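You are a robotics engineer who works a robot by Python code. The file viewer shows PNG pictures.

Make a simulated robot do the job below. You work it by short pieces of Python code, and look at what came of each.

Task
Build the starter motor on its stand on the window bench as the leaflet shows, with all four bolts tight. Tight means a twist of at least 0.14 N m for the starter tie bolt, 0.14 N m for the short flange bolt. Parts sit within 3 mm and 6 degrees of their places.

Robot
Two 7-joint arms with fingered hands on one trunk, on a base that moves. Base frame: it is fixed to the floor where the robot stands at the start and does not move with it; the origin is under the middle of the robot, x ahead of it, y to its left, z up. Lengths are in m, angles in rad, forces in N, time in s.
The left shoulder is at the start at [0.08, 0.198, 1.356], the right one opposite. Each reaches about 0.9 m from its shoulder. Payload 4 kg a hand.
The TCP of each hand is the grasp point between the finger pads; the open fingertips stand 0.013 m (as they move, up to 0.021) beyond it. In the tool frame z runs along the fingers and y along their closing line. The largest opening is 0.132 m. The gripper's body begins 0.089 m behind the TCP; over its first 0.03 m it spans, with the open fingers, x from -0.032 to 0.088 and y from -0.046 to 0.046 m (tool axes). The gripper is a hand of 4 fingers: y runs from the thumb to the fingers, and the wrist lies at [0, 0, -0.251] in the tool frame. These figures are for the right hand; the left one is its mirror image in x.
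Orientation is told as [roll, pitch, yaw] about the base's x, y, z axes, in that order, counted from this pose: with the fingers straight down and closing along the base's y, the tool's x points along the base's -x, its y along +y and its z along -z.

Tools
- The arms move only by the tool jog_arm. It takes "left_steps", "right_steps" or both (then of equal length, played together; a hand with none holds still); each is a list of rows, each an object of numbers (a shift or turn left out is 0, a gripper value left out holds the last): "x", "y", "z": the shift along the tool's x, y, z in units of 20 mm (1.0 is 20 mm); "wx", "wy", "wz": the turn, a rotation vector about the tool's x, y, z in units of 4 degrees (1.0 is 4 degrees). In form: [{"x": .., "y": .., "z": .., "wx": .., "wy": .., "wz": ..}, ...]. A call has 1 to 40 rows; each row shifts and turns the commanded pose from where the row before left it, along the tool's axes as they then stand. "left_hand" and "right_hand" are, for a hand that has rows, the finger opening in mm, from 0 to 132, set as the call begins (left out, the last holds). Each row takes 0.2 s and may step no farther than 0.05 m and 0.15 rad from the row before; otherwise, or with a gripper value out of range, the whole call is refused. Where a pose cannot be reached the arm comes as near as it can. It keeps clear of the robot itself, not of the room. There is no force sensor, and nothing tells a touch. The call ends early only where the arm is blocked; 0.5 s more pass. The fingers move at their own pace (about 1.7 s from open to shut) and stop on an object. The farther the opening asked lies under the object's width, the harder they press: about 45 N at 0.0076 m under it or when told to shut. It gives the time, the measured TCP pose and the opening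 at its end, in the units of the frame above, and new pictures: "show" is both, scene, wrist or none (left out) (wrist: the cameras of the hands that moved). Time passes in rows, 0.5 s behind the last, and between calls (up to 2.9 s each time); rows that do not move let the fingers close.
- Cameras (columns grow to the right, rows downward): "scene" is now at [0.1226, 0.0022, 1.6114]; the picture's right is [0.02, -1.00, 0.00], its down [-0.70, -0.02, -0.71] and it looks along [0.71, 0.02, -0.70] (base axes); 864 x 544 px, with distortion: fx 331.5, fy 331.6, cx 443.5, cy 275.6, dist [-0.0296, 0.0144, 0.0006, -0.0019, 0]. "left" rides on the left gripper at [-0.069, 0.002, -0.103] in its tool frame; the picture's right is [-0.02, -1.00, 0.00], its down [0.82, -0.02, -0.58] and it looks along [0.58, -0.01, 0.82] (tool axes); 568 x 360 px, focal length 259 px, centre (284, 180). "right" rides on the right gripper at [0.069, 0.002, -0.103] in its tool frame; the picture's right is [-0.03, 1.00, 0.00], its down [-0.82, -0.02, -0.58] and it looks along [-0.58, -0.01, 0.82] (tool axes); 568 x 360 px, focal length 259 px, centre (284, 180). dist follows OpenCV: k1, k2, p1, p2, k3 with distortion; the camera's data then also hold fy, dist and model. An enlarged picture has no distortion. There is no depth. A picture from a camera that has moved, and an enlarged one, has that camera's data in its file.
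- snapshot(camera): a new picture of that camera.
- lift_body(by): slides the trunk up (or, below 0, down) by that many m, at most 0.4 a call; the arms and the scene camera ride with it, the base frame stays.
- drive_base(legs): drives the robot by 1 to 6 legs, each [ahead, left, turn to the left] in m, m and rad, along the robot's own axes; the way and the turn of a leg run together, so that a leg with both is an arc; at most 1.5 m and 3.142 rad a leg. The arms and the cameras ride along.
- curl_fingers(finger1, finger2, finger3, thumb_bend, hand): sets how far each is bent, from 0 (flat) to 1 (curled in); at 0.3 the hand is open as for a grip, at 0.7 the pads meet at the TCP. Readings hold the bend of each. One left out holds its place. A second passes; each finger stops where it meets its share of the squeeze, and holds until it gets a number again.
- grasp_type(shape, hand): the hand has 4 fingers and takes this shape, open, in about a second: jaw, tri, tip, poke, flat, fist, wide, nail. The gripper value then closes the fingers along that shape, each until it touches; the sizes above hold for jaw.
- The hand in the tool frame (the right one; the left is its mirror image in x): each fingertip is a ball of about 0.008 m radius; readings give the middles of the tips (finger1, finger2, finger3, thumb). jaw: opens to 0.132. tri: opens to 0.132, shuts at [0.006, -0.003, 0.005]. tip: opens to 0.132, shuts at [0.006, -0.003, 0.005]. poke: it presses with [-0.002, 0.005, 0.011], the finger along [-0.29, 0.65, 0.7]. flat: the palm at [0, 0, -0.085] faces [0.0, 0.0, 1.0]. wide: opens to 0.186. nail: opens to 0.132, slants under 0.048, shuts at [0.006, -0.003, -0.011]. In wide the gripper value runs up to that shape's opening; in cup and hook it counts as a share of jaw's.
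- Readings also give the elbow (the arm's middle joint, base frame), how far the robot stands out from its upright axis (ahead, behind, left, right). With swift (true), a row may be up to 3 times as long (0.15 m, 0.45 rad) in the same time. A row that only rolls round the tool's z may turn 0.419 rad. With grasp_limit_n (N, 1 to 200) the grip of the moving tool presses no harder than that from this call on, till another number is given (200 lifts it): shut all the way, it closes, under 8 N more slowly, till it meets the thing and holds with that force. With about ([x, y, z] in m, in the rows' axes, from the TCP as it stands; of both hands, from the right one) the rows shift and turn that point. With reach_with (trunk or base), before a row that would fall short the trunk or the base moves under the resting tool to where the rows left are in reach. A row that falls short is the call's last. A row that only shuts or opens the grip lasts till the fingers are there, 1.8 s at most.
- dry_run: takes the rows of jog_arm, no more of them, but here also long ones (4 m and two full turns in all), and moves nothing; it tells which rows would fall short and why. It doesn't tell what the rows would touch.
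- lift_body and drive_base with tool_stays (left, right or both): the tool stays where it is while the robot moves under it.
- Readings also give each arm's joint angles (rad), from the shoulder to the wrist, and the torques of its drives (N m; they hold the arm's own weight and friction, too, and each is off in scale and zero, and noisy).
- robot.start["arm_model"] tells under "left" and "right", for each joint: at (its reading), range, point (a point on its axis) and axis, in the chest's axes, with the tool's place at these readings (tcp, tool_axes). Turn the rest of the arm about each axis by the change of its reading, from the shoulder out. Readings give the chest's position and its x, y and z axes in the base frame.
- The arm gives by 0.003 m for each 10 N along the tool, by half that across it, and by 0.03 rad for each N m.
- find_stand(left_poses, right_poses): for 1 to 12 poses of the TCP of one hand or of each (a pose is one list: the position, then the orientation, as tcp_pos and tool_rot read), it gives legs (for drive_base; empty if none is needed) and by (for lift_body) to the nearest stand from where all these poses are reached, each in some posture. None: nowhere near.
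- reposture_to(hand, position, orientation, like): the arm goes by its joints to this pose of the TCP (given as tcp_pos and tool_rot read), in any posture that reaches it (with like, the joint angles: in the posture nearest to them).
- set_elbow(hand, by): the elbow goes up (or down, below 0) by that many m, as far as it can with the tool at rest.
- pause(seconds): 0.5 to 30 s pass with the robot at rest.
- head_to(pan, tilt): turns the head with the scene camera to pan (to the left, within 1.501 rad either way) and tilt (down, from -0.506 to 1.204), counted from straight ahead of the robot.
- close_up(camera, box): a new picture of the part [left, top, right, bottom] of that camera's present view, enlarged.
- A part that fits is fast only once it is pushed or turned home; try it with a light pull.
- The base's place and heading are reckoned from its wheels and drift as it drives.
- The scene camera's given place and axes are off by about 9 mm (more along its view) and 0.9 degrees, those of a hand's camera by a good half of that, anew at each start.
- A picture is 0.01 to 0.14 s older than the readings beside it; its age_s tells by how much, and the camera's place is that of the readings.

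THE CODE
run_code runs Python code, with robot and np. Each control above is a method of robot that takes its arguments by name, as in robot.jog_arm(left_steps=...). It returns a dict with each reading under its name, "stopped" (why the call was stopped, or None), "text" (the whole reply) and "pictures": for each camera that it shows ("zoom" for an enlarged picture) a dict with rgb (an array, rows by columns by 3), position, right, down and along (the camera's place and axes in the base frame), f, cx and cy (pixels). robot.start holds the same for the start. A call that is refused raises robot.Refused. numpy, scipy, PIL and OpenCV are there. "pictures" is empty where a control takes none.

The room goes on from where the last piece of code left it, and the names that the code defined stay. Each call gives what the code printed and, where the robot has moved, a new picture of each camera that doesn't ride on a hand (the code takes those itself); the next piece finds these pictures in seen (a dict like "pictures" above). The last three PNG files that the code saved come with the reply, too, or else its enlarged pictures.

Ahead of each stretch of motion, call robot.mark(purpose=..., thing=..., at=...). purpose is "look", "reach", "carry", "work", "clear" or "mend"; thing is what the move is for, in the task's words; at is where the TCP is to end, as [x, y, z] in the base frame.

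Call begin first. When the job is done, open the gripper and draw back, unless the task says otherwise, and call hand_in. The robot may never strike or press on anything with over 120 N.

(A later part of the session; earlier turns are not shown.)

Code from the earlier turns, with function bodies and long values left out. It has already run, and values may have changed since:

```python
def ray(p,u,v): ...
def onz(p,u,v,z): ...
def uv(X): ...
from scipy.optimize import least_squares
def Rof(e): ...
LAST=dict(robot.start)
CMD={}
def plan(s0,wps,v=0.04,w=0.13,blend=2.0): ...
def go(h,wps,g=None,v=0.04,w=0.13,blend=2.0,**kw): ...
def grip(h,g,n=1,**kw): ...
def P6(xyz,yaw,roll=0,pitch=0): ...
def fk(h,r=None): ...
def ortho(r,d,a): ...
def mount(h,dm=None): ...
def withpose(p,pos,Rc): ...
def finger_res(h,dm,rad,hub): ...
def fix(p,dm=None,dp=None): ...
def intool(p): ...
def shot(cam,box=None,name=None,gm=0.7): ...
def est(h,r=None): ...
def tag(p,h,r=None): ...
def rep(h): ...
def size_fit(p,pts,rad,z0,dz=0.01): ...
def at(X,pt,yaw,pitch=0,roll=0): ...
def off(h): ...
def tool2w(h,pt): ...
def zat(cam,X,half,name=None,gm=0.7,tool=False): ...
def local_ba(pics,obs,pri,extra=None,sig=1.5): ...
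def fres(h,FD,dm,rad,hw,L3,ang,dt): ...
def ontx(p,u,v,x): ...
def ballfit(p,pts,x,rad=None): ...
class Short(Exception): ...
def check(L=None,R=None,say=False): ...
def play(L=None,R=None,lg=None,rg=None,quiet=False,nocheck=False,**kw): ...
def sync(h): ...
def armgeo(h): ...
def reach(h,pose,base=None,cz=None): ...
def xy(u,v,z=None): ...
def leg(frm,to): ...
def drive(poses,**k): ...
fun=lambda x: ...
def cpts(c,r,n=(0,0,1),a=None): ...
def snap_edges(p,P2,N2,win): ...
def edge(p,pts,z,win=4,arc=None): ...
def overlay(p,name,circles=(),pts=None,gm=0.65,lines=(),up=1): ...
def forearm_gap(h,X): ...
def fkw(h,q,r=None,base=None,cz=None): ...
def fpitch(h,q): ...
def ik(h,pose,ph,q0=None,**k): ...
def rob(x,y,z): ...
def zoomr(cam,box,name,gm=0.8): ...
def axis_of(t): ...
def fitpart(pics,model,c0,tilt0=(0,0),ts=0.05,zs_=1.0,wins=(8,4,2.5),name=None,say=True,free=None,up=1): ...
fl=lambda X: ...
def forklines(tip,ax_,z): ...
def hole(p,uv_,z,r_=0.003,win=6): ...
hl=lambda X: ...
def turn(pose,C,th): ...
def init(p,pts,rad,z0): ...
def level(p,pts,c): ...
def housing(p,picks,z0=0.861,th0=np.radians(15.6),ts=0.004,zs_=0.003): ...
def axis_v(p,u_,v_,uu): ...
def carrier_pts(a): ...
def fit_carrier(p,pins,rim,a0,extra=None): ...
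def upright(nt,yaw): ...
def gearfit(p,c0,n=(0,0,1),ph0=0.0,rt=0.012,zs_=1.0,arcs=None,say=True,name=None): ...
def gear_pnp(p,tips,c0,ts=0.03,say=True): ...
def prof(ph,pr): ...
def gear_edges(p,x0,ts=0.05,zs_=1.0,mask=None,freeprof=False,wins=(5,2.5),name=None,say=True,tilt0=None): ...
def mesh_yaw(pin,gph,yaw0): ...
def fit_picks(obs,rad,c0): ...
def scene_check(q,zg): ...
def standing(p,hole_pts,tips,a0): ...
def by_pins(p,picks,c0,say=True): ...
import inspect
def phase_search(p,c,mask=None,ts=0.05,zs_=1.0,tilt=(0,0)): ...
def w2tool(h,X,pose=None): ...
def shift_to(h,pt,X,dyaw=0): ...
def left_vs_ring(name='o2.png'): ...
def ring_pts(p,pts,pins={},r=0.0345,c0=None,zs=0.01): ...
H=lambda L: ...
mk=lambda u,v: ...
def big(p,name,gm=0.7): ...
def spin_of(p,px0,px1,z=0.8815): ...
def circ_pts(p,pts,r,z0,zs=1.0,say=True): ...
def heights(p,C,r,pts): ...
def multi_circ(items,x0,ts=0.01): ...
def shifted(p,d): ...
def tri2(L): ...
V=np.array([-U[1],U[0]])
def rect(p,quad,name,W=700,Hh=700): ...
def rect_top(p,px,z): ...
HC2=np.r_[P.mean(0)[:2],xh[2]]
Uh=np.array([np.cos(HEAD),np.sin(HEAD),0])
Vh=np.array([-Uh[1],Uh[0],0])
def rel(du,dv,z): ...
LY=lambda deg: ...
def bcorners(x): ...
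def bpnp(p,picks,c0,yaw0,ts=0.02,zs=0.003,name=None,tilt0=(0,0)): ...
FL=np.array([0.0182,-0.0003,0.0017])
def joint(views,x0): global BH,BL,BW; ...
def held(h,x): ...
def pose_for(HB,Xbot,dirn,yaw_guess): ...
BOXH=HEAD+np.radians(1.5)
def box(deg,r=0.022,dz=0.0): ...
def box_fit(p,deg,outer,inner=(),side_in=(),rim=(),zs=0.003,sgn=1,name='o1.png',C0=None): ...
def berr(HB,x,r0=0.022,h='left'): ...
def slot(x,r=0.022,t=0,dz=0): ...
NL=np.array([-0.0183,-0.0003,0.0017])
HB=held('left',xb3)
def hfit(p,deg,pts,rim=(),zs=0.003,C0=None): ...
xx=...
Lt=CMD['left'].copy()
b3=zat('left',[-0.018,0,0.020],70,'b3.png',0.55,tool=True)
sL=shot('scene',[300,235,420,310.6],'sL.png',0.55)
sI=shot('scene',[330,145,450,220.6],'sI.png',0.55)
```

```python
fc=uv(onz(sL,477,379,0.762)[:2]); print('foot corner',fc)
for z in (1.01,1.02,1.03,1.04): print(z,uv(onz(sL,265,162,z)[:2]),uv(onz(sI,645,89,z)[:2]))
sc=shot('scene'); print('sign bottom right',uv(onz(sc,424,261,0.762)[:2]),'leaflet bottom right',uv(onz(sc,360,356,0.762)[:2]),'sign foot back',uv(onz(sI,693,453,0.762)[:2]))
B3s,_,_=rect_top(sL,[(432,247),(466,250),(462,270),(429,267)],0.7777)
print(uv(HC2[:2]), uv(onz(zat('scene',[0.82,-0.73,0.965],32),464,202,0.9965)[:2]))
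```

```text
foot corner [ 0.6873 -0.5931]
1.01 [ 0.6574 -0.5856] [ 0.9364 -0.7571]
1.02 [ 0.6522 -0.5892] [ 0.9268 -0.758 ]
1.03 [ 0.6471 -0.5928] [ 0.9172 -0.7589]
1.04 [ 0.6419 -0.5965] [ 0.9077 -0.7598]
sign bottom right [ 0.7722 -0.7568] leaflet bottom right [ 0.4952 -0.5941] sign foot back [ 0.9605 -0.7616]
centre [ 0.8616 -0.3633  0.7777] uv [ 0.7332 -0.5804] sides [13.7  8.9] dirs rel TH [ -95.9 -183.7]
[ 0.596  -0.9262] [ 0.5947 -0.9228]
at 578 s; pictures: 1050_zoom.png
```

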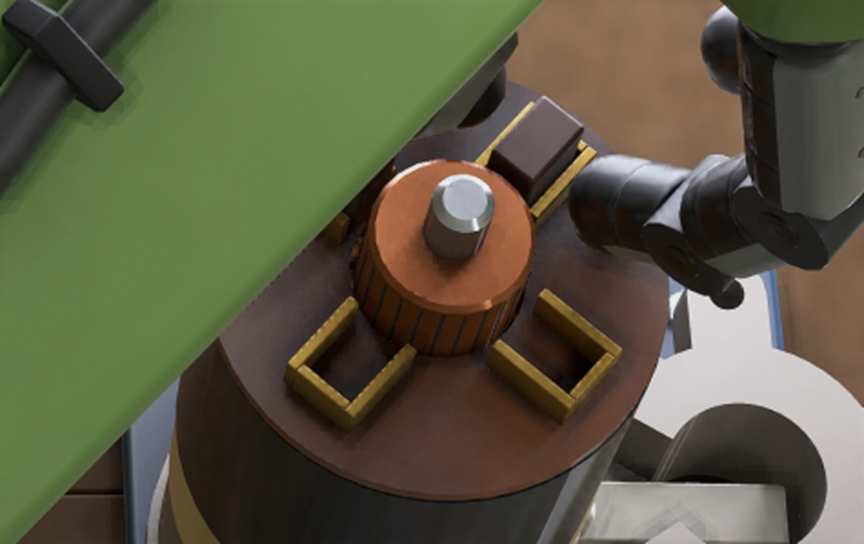

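```python
def sheet(u0,u1,z1,v0,v1):
    s=np.linspace(0,1,40); v=np.linspace(v0,v1,60)
    return np.array([xy(u0+(u1-u0)*a,b,0.76+(z1-0.76)*a) for a in s for b in v])
SH={'leaf':sheet(0.4965,0.650,1.033,-0.598,-0.177),'sign':sheet(0.7735,0.923,1.033,-0.762,-0.34)}
def segd(P,A,B):
    d=B-A; t=np.clip((P-A)@d/(d@d),0,1); return np.linalg.norm(P-A-t[:,None]*d,axis=1)
def boxd(Q,lo,hi): return np.linalg.norm(np.maximum(np.maximum(np.array(lo)-Q,Q-np.array(hi)),0),axis=1)
def clear(h,pose,cz=None,half=0.017,base=None,obs=None,ph=None):
    obs=obs or SH; base=LAST['robot x, y, heading'] if base is None else base
    rc=reach(h,pose,base=base,cz=cz)
    if rc[2] is None: return 'no reach',rc[:2]
    ph=np.radians(min(rc[2][1],rc[2][0]+14) if ph is None else ph); R_=Rof(pose[3:]); W=pose[:3]-0.2514*R_[:,2]; az=np.radians(rc[0])+base[2]
    E=W-0.30*np.array([np.cos(ph)*np.cos(az),np.cos(ph)*np.sin(az),np.sin(ph)]); m=1 if h=='right' else -1
    out={}
    for nm,P in obs.items():
        Q=(P-pose[:3])@R_*[m,1,1]; Q[:,1]=abs(Q[:,1]); ky=0.049+0.75*(half-0.01)
        d={'fore':(segd(P,E,W)-0.048).min(),'wrist':(np.linalg.norm(P-W,axis=1)-0.056).min(),'neck':(segd(P,W,pose[:3]-0.13*R_[:,2])-0.042).min(),
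           'body':boxd(Q,[-0.036,-0.048,-0.14],[0.036,0.048,-0.085]).min(),'cam':boxd(Q,[0.03,-0.025,-0.135],[0.092,0.025,-0.085]).min(),'block':boxd(Q,[-0.06,-0.02,-0.165],[-0.03,0.02,-0.11]).min(),
           'fing':min(min(segd(Q,np.array([x,0.036,-0.09]),np.array([x,ky,-0.031])).min(),segd(Q,np.array([x,ky,-0.031]),np.array([x,half,0.005])).min()) for x in (0.018,-0.018))-0.011}
        k=min(d,key=d.get); out[nm]=(k,round(d[k]*1000))
    return out,rc
B3=xy(0.7345,-0.584,0.776); B4=xy(0.7196,-0.453,0.776); PL=xy(0.734,-0.504,0.80)
for t in (10,15,20,25,30):
    print('B3',t,clear('left',at(B3,FL,LY(-96),pitch=np.radians(-t))))
for cz in (1.43,1.40,1.37):
  for t in (10,15,20,25):
    print('B4',cz,t,clear('left',at(B4,FL,LY(10),pitch=np.radians(-t)),cz=cz))
```

```text
B3 10 ({'leaf': ('fore', -24), 'sign': ('fing', 0)}, (0, np.float64(0.416), (-32, -13)))
B3 15 ({'leaf': ('fore', -13), 'sign': ('fing', 0)}, (-3, np.float64(0.414), (-33, -13)))
B3 20 ({'leaf': ('fore', 1), 'sign': ('fing', 0)}, (-6, np.float64(0.413), (-33, -14)))
B3 25 ({'leaf': ('fore', 18), 'sign': ('fing', 0)}, (-8, np.float64(0.414), (-34, -16)))
B3 30 ({'leaf': ('fore', 33), 'sign': ('fing', -1)}, (-11, np.float64(0.415), (-35, -18)))
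B4 1.43 10 ({'leaf': ('fore', -14), 'sign': ('fing', 42)}, (21, np.float64(0.46), (-36, -21)))
B4 1.43 15 ({'leaf': ('fore', -1), 'sign': ('block', 39)}, (20, np.float64(0.481), (-38, -26)))
B4 1.43 20 ('no reach', (20, np.float64(0.502)))
B4 1.43 25 ('no reach', (20, np.float64(0.523)))
B4 1.4 10 ({'leaf': ('fore', -23), 'sign': ('fing', 42)}, (21, np.float64(0.46), (-31, -14)))
B4 1.4 15 ({'leaf': ('fore', -17), 'sign': ('block', 39)}, (20, np.float64(0.481), (-32, -18)))
B4 1.4 20 ({'leaf': ('fore', -1), 'sign': ('block', 29)}, (20, np.float64(0.502), (-35, -24)))
B4 1.4 25 ('no reach', (20, np.float64(0.523)))
B4 1.37 10 ({'leaf': ('fore', -30), 'sign': ('fing', 42)}, (21, np.float64(0.46), (-27, -8)))
B4 1.37 15 ({'leaf': ('fore', -26), 'sign': ('block', 39)}, (20, np.float64(0.481), (-28, -11)))
B4 1.37 20 ({'leaf': ('fore', -20), 'sign': ('block', 29)}, (20, np.float64(0.502), (-30, -15)))
B4 1.37 25 ({'leaf': ('fore', -4), 'sign': ('block', 19)}, (20, np.float64(0.523), (-33, -22)))
at 578 s; pictures: none, as the robot has not moved
```

```python
e=est('left'); W=e[:3]-0.2514*Rof(e[3:])[:,2]; E=np.array(LAST['left_elbow']); print(W,E,np.linalg.norm(W-E))
fa=shot('scene',[370,150,610,301],None)
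ax=(E-W)/np.linalg.norm(E-W); hz=np.cross(ax,[0,0,1]); hz/=np.linalg.norm(hz); vz=np.cross(hz,ax)
circs=[(W+ax*s,0.04,ax) for s in (0.0,0.08,0.16,0.24)]
overlay(fa,'o1.png',circs,lines=[[W,E]])
fl=shot('left',None,None); big(fl,'l.png',0.6)
for nm,pose,b,cz,act in [('cap',P6([0.8191,0.1302,0.7849],1.987),[0.1937,0.1668,0.268],1.4274,-34),('caphov',P6([0.8125,0.1286,0.8333],1.987),[0.1937,0.1668,0.268],1.4274,-20),('disc',P6([1.0866,-0.9786,0.7831],0.41),[0.4627,-0.7949,0.267],1.3794,-14),('arm',P6([1.1571,-0.841,0.8698],0.357),[0.4627,-0.7949,0.267],1.3793,-12)]:
    print(nm,reach('right',pose,base=b,cz=cz),act)
print(reach('left',P6([0.8439,0.0158,0.7832],2.617),base=[0.2664,-0.0581,0.271],cz=1.3259),-22)
print(reach('left',P6([0.8052,-0.6183,0.7776],1.738),cz=1.412),np.degrees(np.arcsin((1.029-1.0994)/0.30)))
```

```text
[ 0.8626 -0.7506  1.2327] [ 0.5995 -0.5884  1.1943] 0.31143042980630387
cap (0, np.float64(0.513), (-42, -33)) -34
caphov (0, np.float64(0.506), (-29, -14)) -20
disc (-17, np.float64(0.494), (-28, -13)) -14
arm (-3, np.float64(0.578), (-23, -12)) -12
(-30, np.float64(0.57), (-35, -19)) -22
(-34, np.float64(0.355), (-34, -9)) -13.57197473606565
at 578 s; pictures: o1.png, l.png
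```

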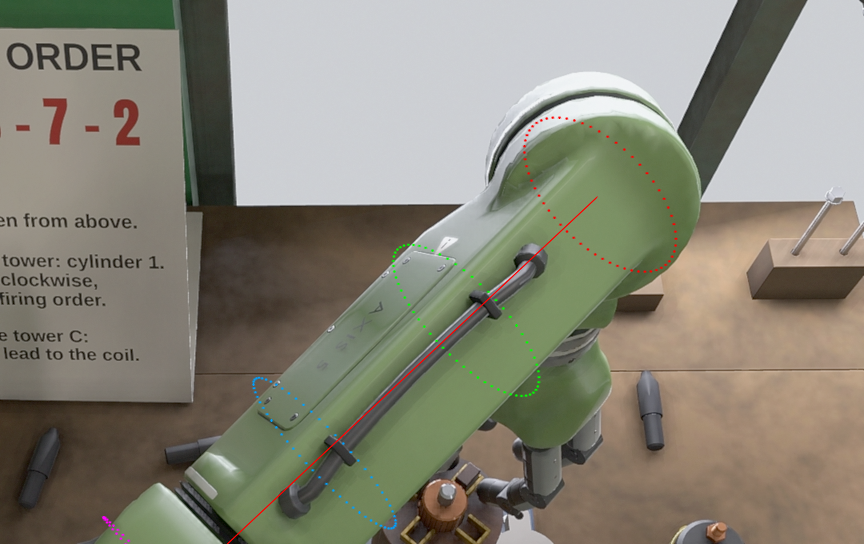

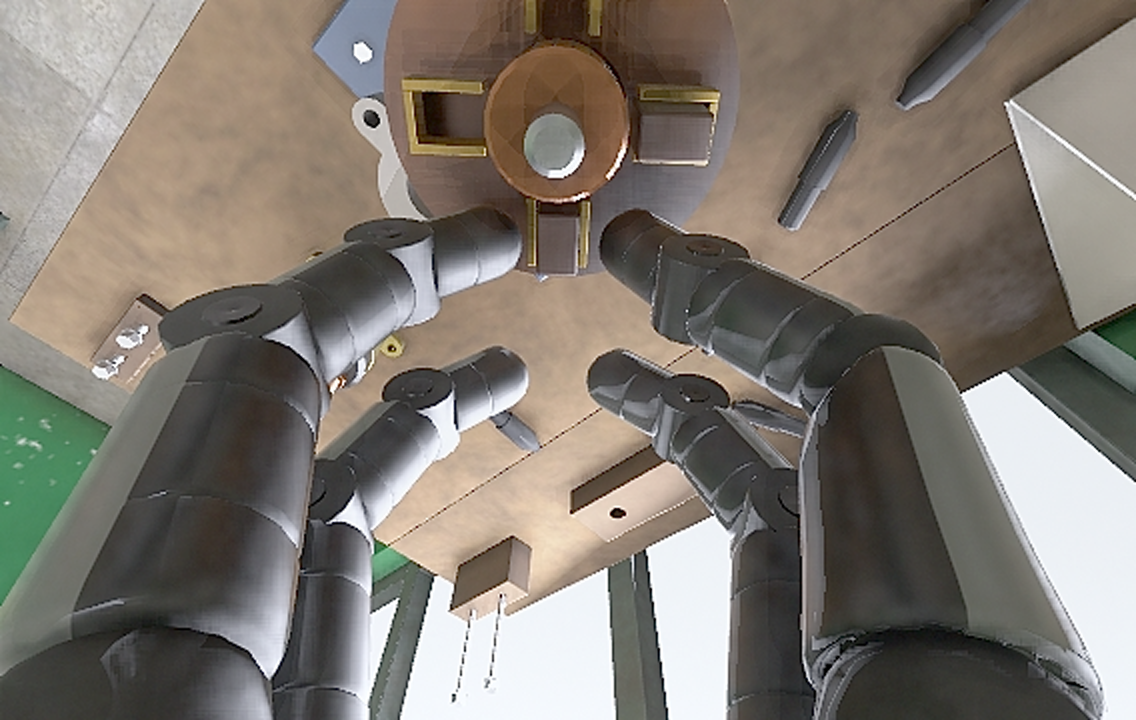

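```python
src=inspect.getsource(clear).replace('segd(P,E,W)-0.048','segd(P,E,W)-0.040').replace('axis=1)-0.056','axis=1)-0.052').replace('for x in (0.018,-0.018))-0.011','for x in (0.018,-0.018))-0.010').replace('-0.031]','-0.033]').replace('min(rc[2][1],rc[2][0]+14)','rc[2][1]')
exec(src)
for t in (25,30,35):
  for ro in (-8,-5,0,5,8):
    print('B3',t,ro,clear('left',at(B3,FL,LY(-96),pitch=np.radians(-t),roll=np.radians(ro)),half=0.0155))
for cz in (1.425,1.415,1.405):
  for t in (16,18,20,22,24):
    print('B4',cz,t,clear('left',at(B4,FL,LY(10),pitch=np.radians(-t)),cz=cz))
```

```text
B3 25 -8 ({'leaf': ('fore', 23), 'sign': ('fing', 10)}, (-9, np.float64(0.378), (-35, -14)))
B3 25 -5 ({'leaf': ('fore', 24), 'sign': ('fing', 7)}, (-9, np.float64(0.392), (-35, -14)))
B3 25 0 ({'leaf': ('fore', 25), 'sign': ('fing', 2)}, (-8, np.float64(0.414), (-34, -16)))
B3 25 5 ({'leaf': ('fore', 25), 'sign': ('fing', -2)}, (-8, np.float64(0.436), (-35, -18)))
B3 25 8 ({'leaf': ('fore', 26), 'sign': ('fing', -3)}, (-8, np.float64(0.449), (-35, -20)))
B3 30 -8 ({'leaf': ('fore', 39), 'sign': ('fing', 10)}, (-12, np.float64(0.38), (-36, -16)))
B3 30 -5 ({'leaf': ('fore', 39), 'sign': ('fing', 7)}, (-12, np.float64(0.393), (-36, -16)))
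B3 30 0 ({'leaf': ('fore', 40), 'sign': ('fing', 2)}, (-11, np.float64(0.415), (-35, -18)))
B3 30 5 ({'leaf': ('fore', 39), 'sign': ('fing', -2)}, (-11, np.float64(0.437), (-36, -20)))
B3 30 8 ({'leaf': ('fore', 38), 'sign': ('fing', -5)}, (-11, np.float64(0.45), (-37, -22)))
B3 35 -8 ({'leaf': ('fore', 55), 'sign': ('fing', 9)}, (-14, np.float64(0.382), (-37, -18)))
B3 35 -5 ({'leaf': ('fore', 55), 'sign': ('fing', 6)}, (-14, np.float64(0.395), (-37, -19)))
B3 35 0 ({'leaf': ('fore', 54), 'sign': ('fing', 2)}, (-14, np.float64(0.417), (-37, -20)))
B3 35 5 ({'leaf': ('fore', 54), 'sign': ('fing', -3)}, (-13, np.float64(0.439), (-38, -23)))
B3 35 8 ({'leaf': ('fore', 52), 'sign': ('fing', -6)}, (-13, np.float64(0.452), (-39, -25)))
B4 1.425 16 ({'leaf': ('fore', 8), 'sign': ('block', 37)}, (20, np.float64(0.485), (-38, -26)))
B4 1.425 18 ({'leaf': ('fore', 17), 'sign': ('block', 33)}, (20, np.float64(0.494), (-49, -29)))
B4 1.425 20 ({'leaf': ('fore', 32), 'sign': ('block', 29)}, (20, np.float64(0.502), (-43, -35)))
B4 1.425 22 ('no reach', (20, np.float64(0.511)))
B4 1.425 24 ('no reach', (20, np.float64(0.519)))
B4 1.415 16 ({'leaf': ('fore', 2), 'sign': ('block', 37)}, (20, np.float64(0.485), (-35, -23)))
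B4 1.415 18 ({'leaf': ('fore', 10), 'sign': ('block', 33)}, (20, np.float64(0.494), (-37, -26)))
B4 1.415 20 ({'leaf': ('fore', 19), 'sign': ('block', 29)}, (20, np.float64(0.502), (-47, -29)))
B4 1.415 22 ('no reach', (20, np.float64(0.511)))
B4 1.415 24 ('no reach', (20, np.float64(0.519)))
B4 1.405 16 ({'leaf': ('fore', -4), 'sign': ('block', 37)}, (20, np.float64(0.485), (-34, -20)))
B4 1.405 18 ({'leaf': ('fore', 1), 'sign': ('block', 33)}, (20, np.float64(0.494), (-35, -22)))
B4 1.405 20 ({'leaf': ('fore', 10), 'sign': ('block', 29)}, (20, np.float64(0.502), (-36, -25)))
B4 1.405 22 ({'leaf': ('fore', 23), 'sign': ('block', 25)}, (20, np.float64(0.511), (-45, -30)))
B4 1.405 24 ('no reach', (20, np.float64(0.519)))
at 578 s; pictures: none, as the robot has not moved
```

```python
FB=np.array([0.018,-0.0003,0.005])
def pathclear(h,S,**k):
    worst={}
    for i,s in enumerate(S):
        c=clear(h,s,**k)
        if c[0]=='no reach': worst.setdefault('noreach',[]).append(i); continue
        for nm,(w,d) in c[0].items():
            if nm not in worst or d<worst[nm][1]: worst[nm]=(w,d,i)
    return worst
g3=at(B3-[0,0,0.003],FB,LY(-96),pitch=np.radians(-25),roll=np.radians(-6))
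zt=Rof(g3[3:])[:,2]; pre=g3.copy(); pre[:3]-=0.032*zt
ent=g3.copy(); ent[:3]=xy(0.715,-0.66,0.90)
l1=CMD['left'].copy(); l1[2]=1.025
m=P6(xy(0.67,-0.78,1.01),LY(-80),np.radians(-3),np.radians(-15))
Ls=plan(CMD['left'],[(l1,0.014),(m,0.04),(ent,0.035),(pre,0.025)])
print(pathclear('left',Ls,half=0.016), check(Ls))
robot.mark(purpose='reach',thing='brush',at=[float(v) for v in pre[:3]])
play(L=Ls)
b1=zat('left',B3-[0,0,0.006],40,'b1.png',0.5)
pl=shot('left',None,'l.png',0.55)
```

```text
{'leaf': ('cam', 35, 15), 'sign': ('fing', 26, 19)} True
left t 582.2 pos [ 0.8595 -0.3671  0.8126] rot [-0.1045 -0.4325  1.7399] err mm [-0.1 -0.6 -1.3] mrad [0. 4. 1.] grip 0.0148
   q [-0.182, -0.112, 0.565, 0.976, 0.045, -1.641, -2.51] tq [0.02, 8.39, 11.39, 5.92, -0.45, 0.0, 0.05] elbow [0.557, -0.5, 1.1184] chest z 1.4208
at 582 s; pictures: scene, b1.png, l.png
```

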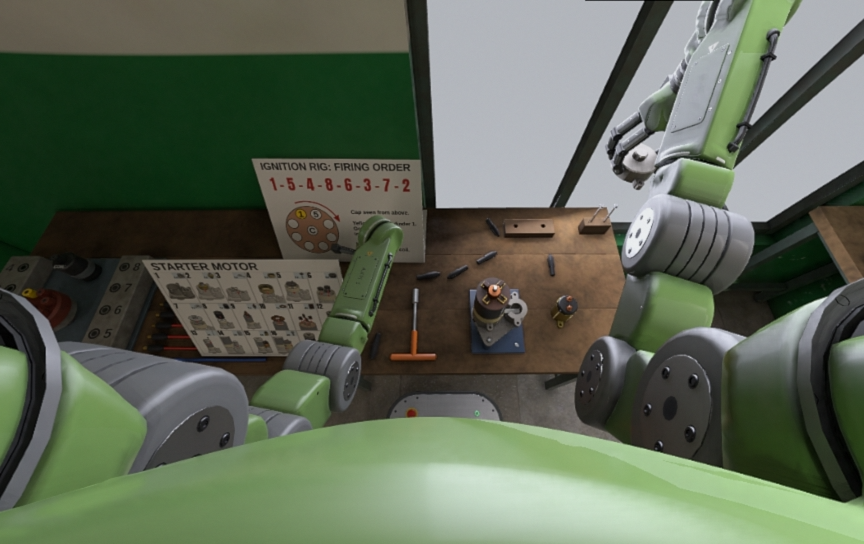

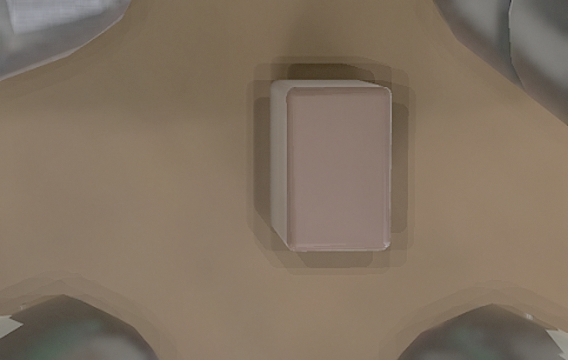

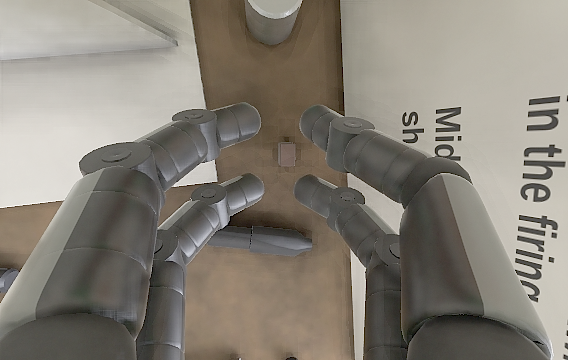

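```python
xb=bpnp(b1,{0:(286,87),1:(392,87),2:(391,251),3:(288,251),4:(271,79),7:(273,230)},B3,LY(-96)+np.pi,ts=0.001,zs=0.002); print(w2tool('left',xb[:3]),uv(xb[:2]))
P3=pl
print('sign foot',[uv(onz(pl,u,v,0.759)[:2]) for u,v in [(341,30),(352,300)]])
print('leaf foot',[uv(onz(pl,u,v,0.761)[:2]) for u,v in [(190,5),(216,183)]],'prop foot',uv(onz(pl,178,43,0.761)[:2]))
z1=shot('left',[0,0,220,139.4],None); big(z1,'z1.png',0.5)
z2=shot('left',[230,0,320,57],'z2.png',0.5)
```

```text
brush [ 0.8679 -0.3645  0.7763] tilt [-0. -0.] dir -96.9 res [ 0.7  1.8  2.   0.8  2.4 -1.5 -0.2  0.5 -2.3  1.4 -3.  -3.2]
[ 0.0142 -0.0051  0.0342] [ 0.7389 -0.5832]
sign foot [array([ 0.7828, -0.5125]), array([ 0.7762, -0.7002])]
leaf foot [array([ 0.6952, -0.4928]), array([ 0.6921, -0.5964])] prop foot [ 0.6847 -0.5119]
at 582 s; pictures: z1.png, z2.png
```

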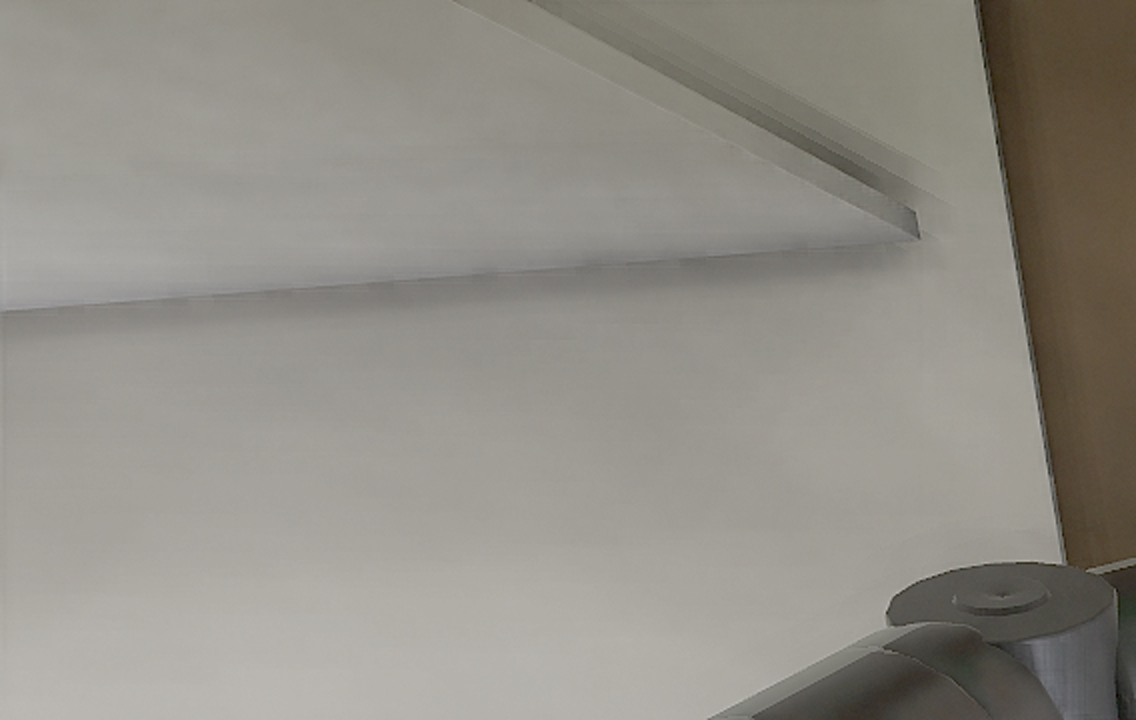

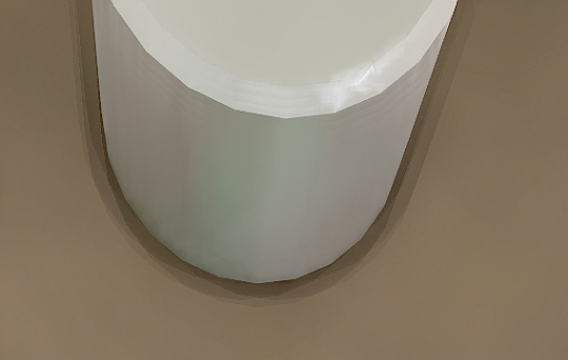

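```python
def onv(p,u,v,vv):
    o,d=ray(p,u,v); t=(vv-uv(o[:2])[1])/(d[:2]@V); X=o+t*d; return np.r_[uv(X[:2]),X[2]]
pf=uv(onz(z1,*H([(919,239)])[0],0.7615)[:2]); print(pf, onv(z1,*H([(455,0)])[0],pf[1]))
pc=circ_pts(z2,[(108,160),(150,240),(262,282),(340,258),(385,205)],0.0135,0.759,zs=1e-6); print(uv(pc[:2]))
for r_ in (0.013,0.014): circ_pts(z2,[(108,160),(150,240),(262,282),(340,258),(385,205)],r_,0.759,zs=1e-6)
s=least_squares(lambda z:np.linalg.norm(onz(z2,285,118,z[0])[:2]-pc[:2])-0.0135,[0.80]); print('top',s.x)
dy=(xb[5]-np.pi-est('left')[5]+np.pi)%(2*np.pi)-np.pi; print(np.degrees(dy))
Lt=shift_to('left',FB,xb[:3]-[0,0,0.0033],dyaw=dy); Lm=Lt.copy(); Lm[:3]-=0.017*zt
print(pathclear('left',[Lm,Lt],half=0.016))
robot.mark(purpose='reach',thing='brush',at=[float(v) for v in Lt[:3]])
go('left',[(Lm,0.006),(Lt,0.005)])
b1=zat('left',FB,40,'b1.png',0.5,tool=True)
C=bcorners(xb); overlay(b1,'b1.png',lines=[C[[0,1,2,3,0]],C[[0,4,5,1]]],gm=0.5); print(w2tool('left',xb[:3]-[0,0,0.0033]))
```

```text
[ 0.6844 -0.5137] [ 0.6688 -0.5137  0.8178]
circle [ 0.8473 -0.288   0.759 ] [ 0.34  0.22 -0.48  0.05  0.53]
[ 0.7395 -0.504 ]
circle [ 0.8474 -0.2887  0.759 ] [ 0.65  0.21 -0.62  0.09  0.84]
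circle [ 0.8473 -0.2874  0.759 ] [ 0.06  0.24 -0.32  0.03  0.25]
top [0.7972]
-0.9264273931490128
{'leaf': ('fore', 24, 1), 'sign': ('fing', 6, 1)}
left t 584.5 pos [ 0.8636 -0.3503  0.7861] rot [-0.1022 -0.4352  1.7221] err mm [-1.4 -0.4 -0.2] mrad [ 3.  1. -1.] grip 0.0148
   q [-0.14, -0.033, 0.482, 0.894, -0.016, -1.51, -2.578] tq [0.5, 8.81, 11.3, 5.99, -0.32, -0.06, 0.03] elbow [0.5669, -0.4925, 1.1171] chest z 1.4208
[ 0.0189 -0.0015  0.0059]
at 585 s; pictures: scene, b1.png
```

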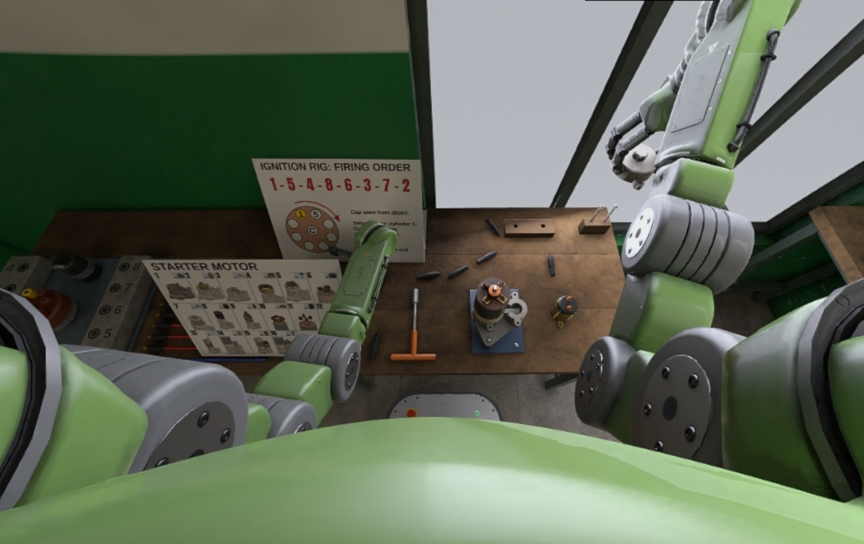

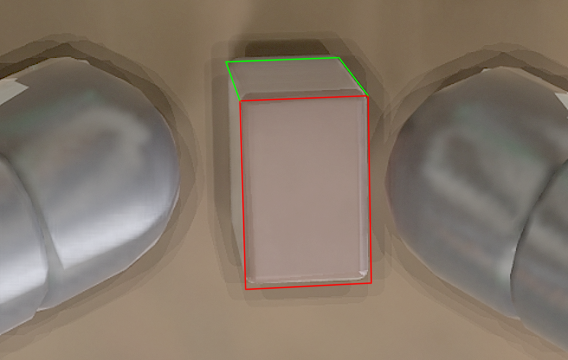

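```python
import inspect
p=shot('left'); big(p,'a.png'); s=shot('scene',name='b.png')
print(LAST['text'])
```

```text
t: 584.5
left_tcp_pos: [0.8636, -0.3504, 0.7866]
left_tool_rot: [-0.101, -0.436, 1.722]
left_grip_width: 0.0148
left_shape: tip
left_bend: [0.65, 0.66, 0.65, 0.66]
left_fingertips: [[-0.0181, 0.0155, 0.0061], [0.0179, 0.0149, 0.0053], [0.0179, -0.0154, 0.0046], [-0.0176, -0.0166, 0.0053]]
left_joint angles: [-0.14, -0.033, 0.482, 0.894, -0.016, -1.51, -2.578]
left_joint torques: [0.5, 8.81, 11.3, 5.99, -0.32, -0.06, 0.03]
left_elbow: [0.5669, -0.4925, 1.1171]
right_tcp_pos: [1.0704, -0.9353, 1.166]
right_tool_rot: [-0.001, 0.004, 0.262]
right_grip_width: 0.0602
right_shape: tip
right_bend: [0.54, 0.51, 0.5, 0.52]
right_fingertips: [[0.0171, 0.035, 0.0056], [-0.0181, 0.0402, 0.0054], [-0.0177, -0.0421, 0.005], [0.0184, -0.0368, 0.0045]]
right_joint angles: [0.36, 0.279, 1.443, 0.291, 1.993, 2.698, 0.068]
right_joint torques: [-0.89, 14.71, 12.79, 5.15, 0.04, 0.06, 0.05]
right_elbow: [0.7754, -0.907, 1.3216]
left joints allow a turn about the tool's z of: [0.349, -5.585]
trunk travel left (down, up): [-0.831, 0.009]
robot x, y, heading: [0.4433, -0.7179, 0.27]
stands out: [0.598, 0.275, 0.28, 0.445]
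chest position: [0.4448, -0.7185, 1.4208]
chest axes: [[0.9648, 0.2631, -0.0026], [-0.2631, 0.9648, 0.0007], [0.0027, 0.0, 1.0]]
head pan, tilt: [-0.002, 1.148]
at 585 s; pictures: a.png, b.png
```

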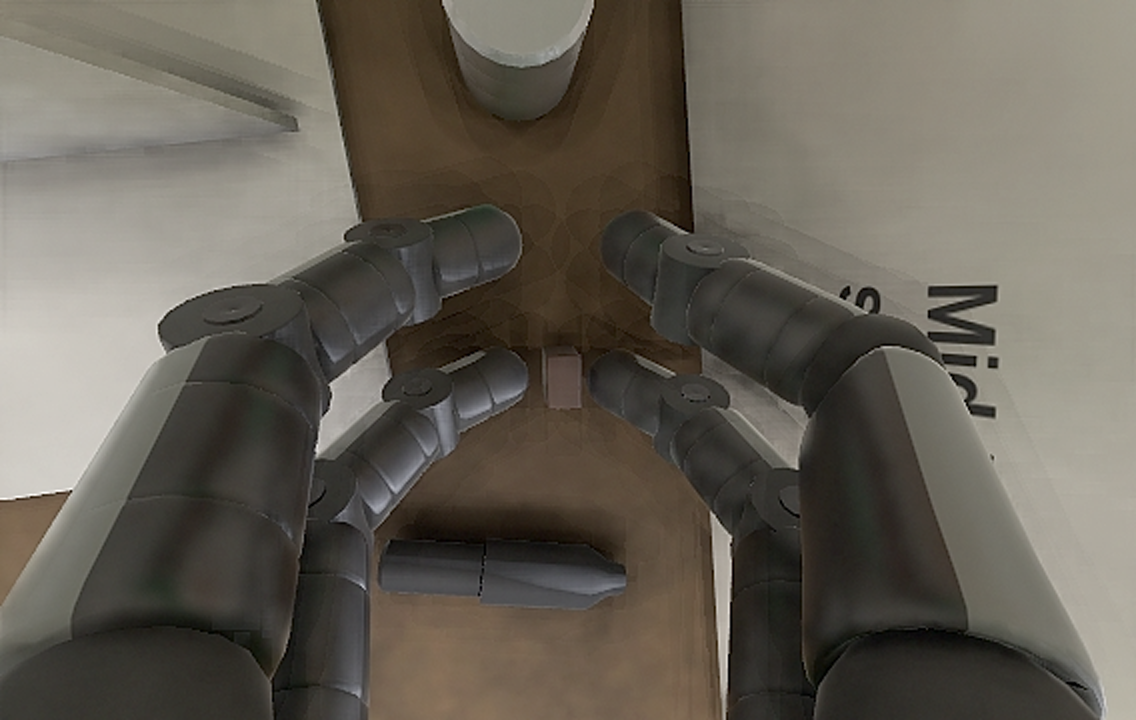

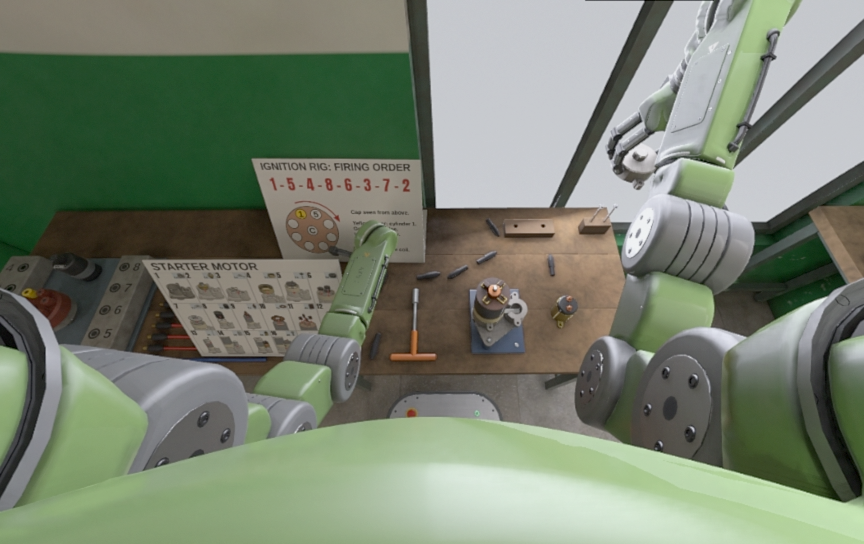

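```python
print(xb, FB, FL, NL, {k:v.shape for k,v in SH.items()}, CMD)
robot.mark(purpose='reach',thing='brush',at=[float(x) for x in est('left')[:3]])
grip('left',0,n=3,grasp_limit_n=7)
print(LAST['left_fingertips'])
p=zat('left',np.array([0.018,0,0.008]),45,'a.png',tool=True)
```

```text
[ 0.8679 -0.3645  0.7763 -0.0001 -0.0004 -1.4179] [ 0.018  -0.0003  0.005 ] [ 0.0182 -0.0003  0.0017] [-0.0183 -0.0003  0.0017] {'leaf': (2400, 3), 'sign': (2400, 3)} {'left': array([ 0.865 , -0.3499,  0.7863, -0.1047, -0.4363, -4.5601]), 'right': array([ 1.0722, -0.936 ,  1.1646,  0.0005,  0.0037,  0.2624])}
left t 586.0 pos [ 0.8635 -0.3503  0.7861] rot [-0.1022 -0.4352  1.7221] err mm [-1.4 -0.4 -0.2] mrad [ 3.  1. -1.] grip 0.0028
   q [-0.14, -0.033, 0.482, 0.894, -0.016, -1.51, -2.578] tq [0.48, 9.5, 10.83, 6.13, -0.42, -0.09, 0.02] elbow [0.5669, -0.4925, 1.1171] chest z 1.4208
[[-0.0182, 0.0047, 0.0041], [0.0184, 0.0104, 0.0048], [0.0179, -0.0089, 0.005], [-0.018, -0.0062, 0.0032]]
at 586 s; pictures: scene, a.png
```

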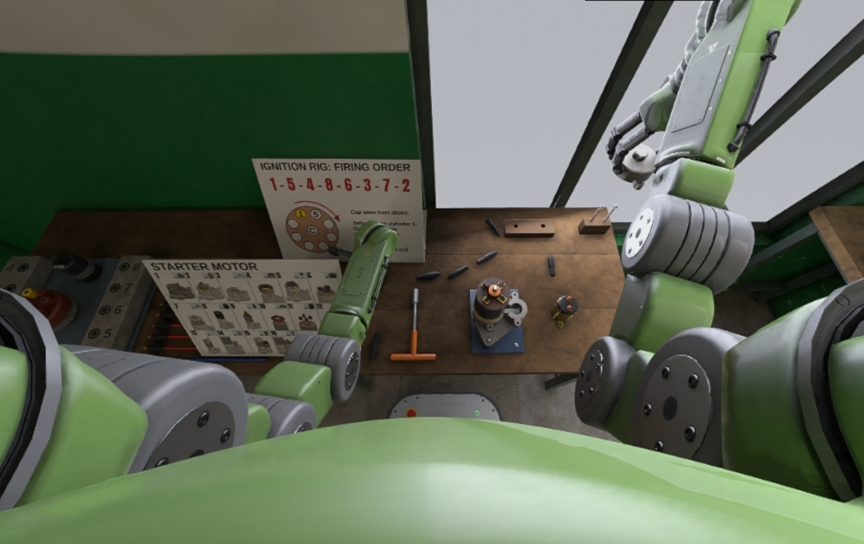

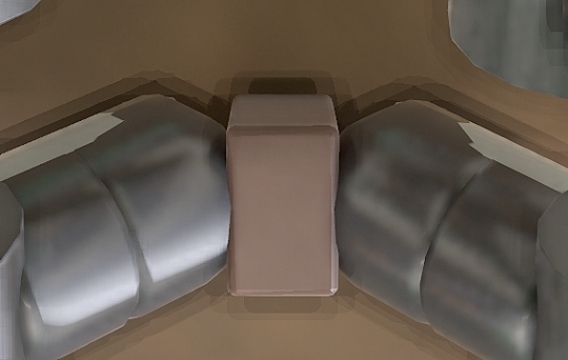

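```python
x3=bpnp(p,{0:(227,127),1:(338,127),2:(335,296),3:(228,296),4:(231,95),5:(333,95)},xb[:3],xb[5],ts=0.1,name='o1.png')
HB=held('left',x3); print(HB)
# gusset
gs=[xy(0.684+(0.669-0.684)/0.058*h-du,-0.514,0.76+h) for h in np.linspace(0,0.2,30) for du in (0,0.01,0.02)]
SH['gusset']=np.array(gs)
c=CMD['left'].copy()
up1=c.copy(); up1[:3]-=Rof(c[3:])[:,2]*0.04
hov=pose_for(HB,box(135,0.024,0.008+0.018),BOXH+np.radians(-45),LY(-45))
print(hov,np.degrees(hov[3:5]),reach('left',hov))
e1=np.r_[xy(0.715,-0.66,0.90),c[3:]]; e2=np.r_[xy(0.67,-0.78,1.02),c[3:5],c[5]+0.3]
hi=hov.copy(); hi[2]+=0.035
S=plan(c,[(up1,0.015),(e1,0.03),e2,hi,(hov,0.012)])
print(len(S),pathclear('left',S)); print(check(L=S))
```

```text
brush [ 0.8662 -0.3647  0.7757] tilt [ 0.2 -4.8] dir -98.6 res [-1.6  0.7  1.5  1.2  2.7 -1.  -2.4 -1.2  0.7 -0.1 -0.8  0.4]
{'top': array([ 0.0177, -0.0001,  0.0033]), 'R': array([[ 0.9035, -0.0098, -0.4286],
       [-0.015 , -0.9998, -0.0088],
       [-0.4284,  0.0144, -0.9035]]), 'bot': array([0.0253, 0.0001, 0.0193])}
[ 0.7878 -0.7152  1.0139 -0.0098 -0.4429 -3.6385] [ -0.5592 -25.3769] (-48, np.float64(0.49), (-7, -6))
21 {'leaf': ('fore', 25, 0), 'sign': ('fing', 7, 0), 'gusset': ('fing', 37, 0), 'noreach': [15, 16, 17, 18]}
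True
at 586 s; pictures: scene, o1.png
```

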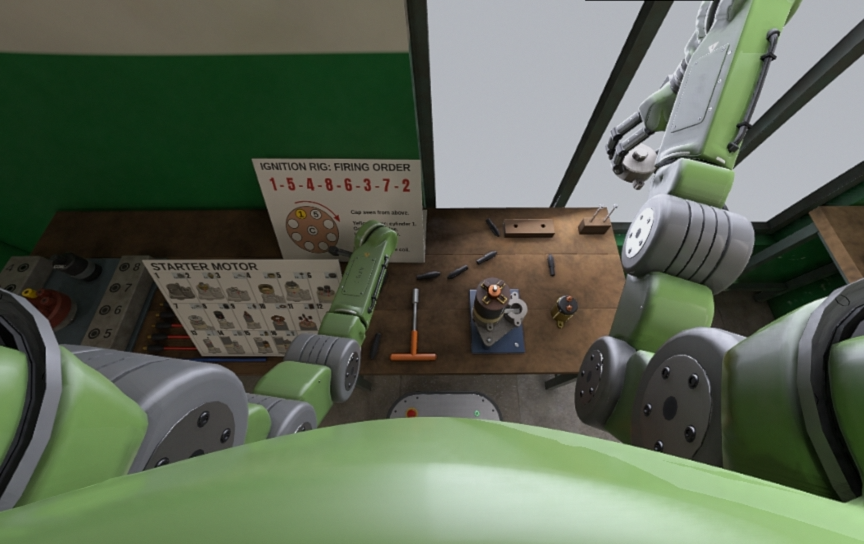

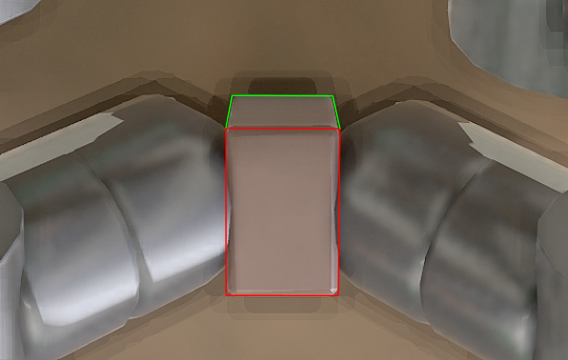

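```python
hi=hov.copy(); hi[:3]+=np.r_[0.02*(Vh[:2]*0.9-Uh[:2]*0.1),0.015]
S=plan(c,[(up1,0.015),(e1,0.03),e2,hi,(hov,0.012)])
print(len(S),pathclear('left',S))
robot.mark(purpose='carry',thing='brush',at=[float(x) for x in hov[:3]])
play(L=S)
p=shot('left'); big(p,'a.png'); pz=zat('left',np.array([0.02,0,0.01]),60,'b.png',tool=True)
```

```text
20 {'leaf': ('fore', 25, 0), 'sign': ('fing', 7, 0), 'gusset': ('fing', 37, 0), 'noreach': [16]}
left t 590.5 pos [ 0.7877 -0.7151  1.0138] rot [-0.0094 -0.4395  2.6467] err mm [-0.   0.1 -0.2] mrad [0. 3. 2.] grip 0.0028
   q [-0.831, 0.054, 1.379, 0.166, 1.229, -2.765, -0.291] tq [0.38, 12.06, 13.78, 5.91, 0.06, 0.01, -0.01] elbow [0.6201, -0.6029, 1.2722] chest z 1.4248
at 591 s; pictures: scene, a.png, b.png
```

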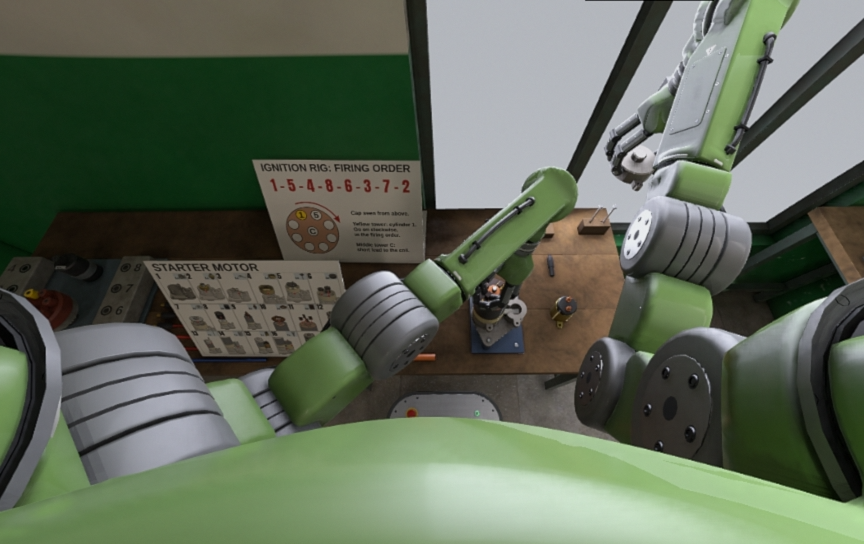

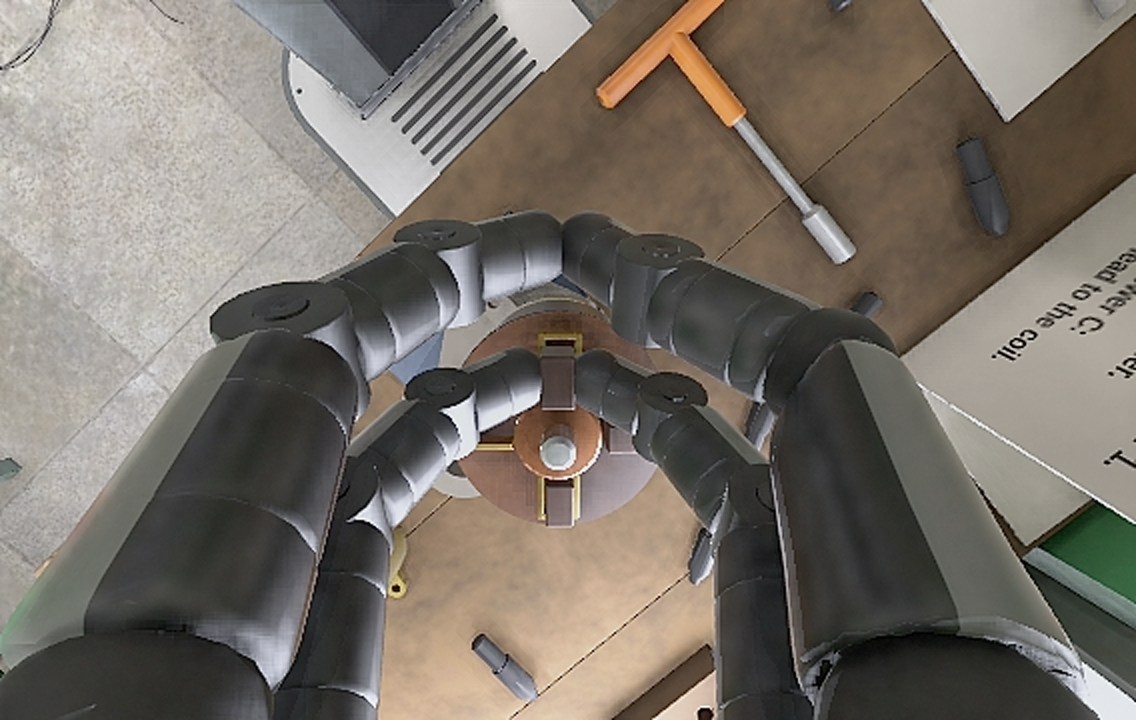

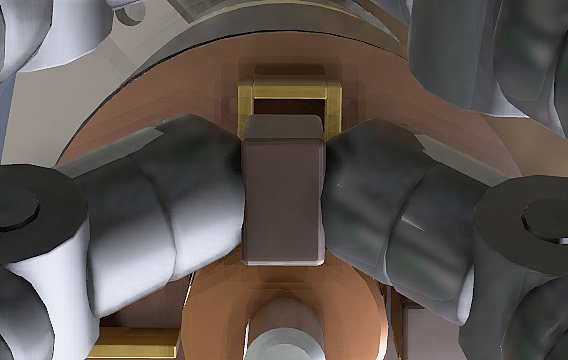

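```python
big(pz,'a.png',0.6)
```

```text
at 591 s; pictures: a.png
```

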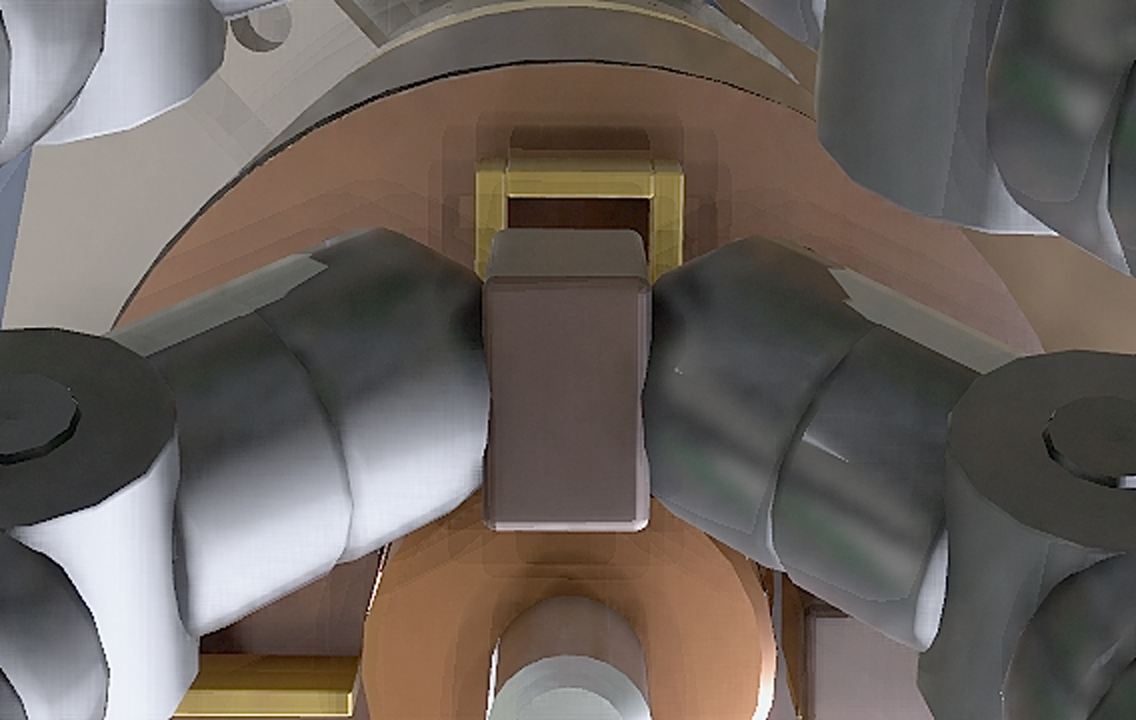

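```python
x3=bpnp(pz,dict(zip(range(6),H([(483,279),(652,279),(650,531),(485,531),(494,229),(644,230)]))),tool2w('left',HB['top']),BOXH+np.radians(-45),ts=0.1,name='o1.png')
HB=held('left',x3); print(HB)
xx=hfit(pz,135,[((475,170),31.5,7),((684,173),31.5,-7),((507,196),29.5,5),((651,198),29.5,-5)],rim=[(130,300),(200,213),(300,133),(440,78),(580,61),(700,77),(800,113),(1010,295)])
xx2=hfit(pz,135,[((475,170),31.5,-7),((684,173),31.5,7),((507,196),29.5,-5),((651,198),29.5,5)],rim=[(130,300),(200,213),(300,133),(440,78),(580,61),(700,77),(800,113),(1010,295)])
```

```text
brush [ 0.8008 -0.7219  1.0033] tilt [ 0.4 -0.2] dir -43.2 res [-0.5  0.3  0.6  0.5  0.7 -0.5 -0.8 -0.5 -0.2  0.3  0.2 -0.1]
{'top': array([ 0.0178, -0.0002,  0.0032]), 'R': array([[ 0.9045, -0.0167, -0.4262],
       [-0.0189, -0.9998, -0.001 ],
       [-0.4261,  0.009 , -0.9046]]), 'bot': array([ 0.0253, -0.0002,  0.0193])}
holder [ 0.8219 -0.7323  0.9581] dir 1.19 [-0.2  0.  -0.2 -0.1  0.1 -0.1  0.1  0.1 -0.1 -0.   0.2  0.1  0.1  0.  -0.  -0.1 -0.1 -0.1]
holder [ 0.8087 -0.7254  1.1118] dir 2.96 [ 4.6  7.5  4.6 -7.4  6.5  5.4  6.5 -5.2 -3.7 -3.1 -2.5 -2.2 -2.1 -2.2 -2.5 -3.8 10.1  0.5]
at 591 s; pictures: o1.png
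```

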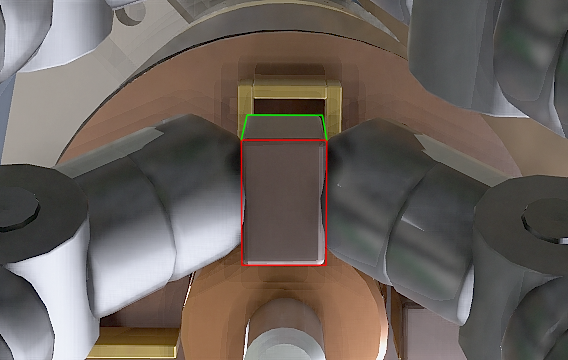

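```python
berr(HB,xx)
tg=pose_for(HB,slot(xx,0.0222,0,0.008+0.003),xx[3]-np.pi,LY(-45))-off('left')
print(tg-CMD['left'])
robot.mark(purpose='carry',thing='brush',at=[float(x) for x in tg[:3]])
go('left',[tg],v=0.006)
berr(HB,xx)
pz=zat('left',np.array([0.02,0,0.01]),60,tool=True); big(pz,'a.png',0.6)
```

```text
foot r 23.5 t 0.7 above floor 27.5  yaw 0.7 tilt [-0.2 -0.4]
[ 0.0016  0.0003 -0.0165  0.0083 -0.0008 -0.015 ]
left t 592.0 pos [ 0.7896 -0.7161  0.9976] rot [-0.0017 -0.4378  2.6358] err mm [ 0.2 -1.2  0.2] mrad [-0.  6.  6.] grip 0.0028
   q [-0.829, 0.065, 1.295, 0.227, 1.196, -2.726, -0.337] tq [0.13, 12.06, 13.69, 6.09, 0.09, -0.1, 0.07] elbow [0.6202, -0.602, 1.2581] chest z 1.4248
foot r 21.3 t 1.0 above floor 11.4  yaw 0.2 tilt [-0.1  0. ]
at 592 s; pictures: scene, a.png
```

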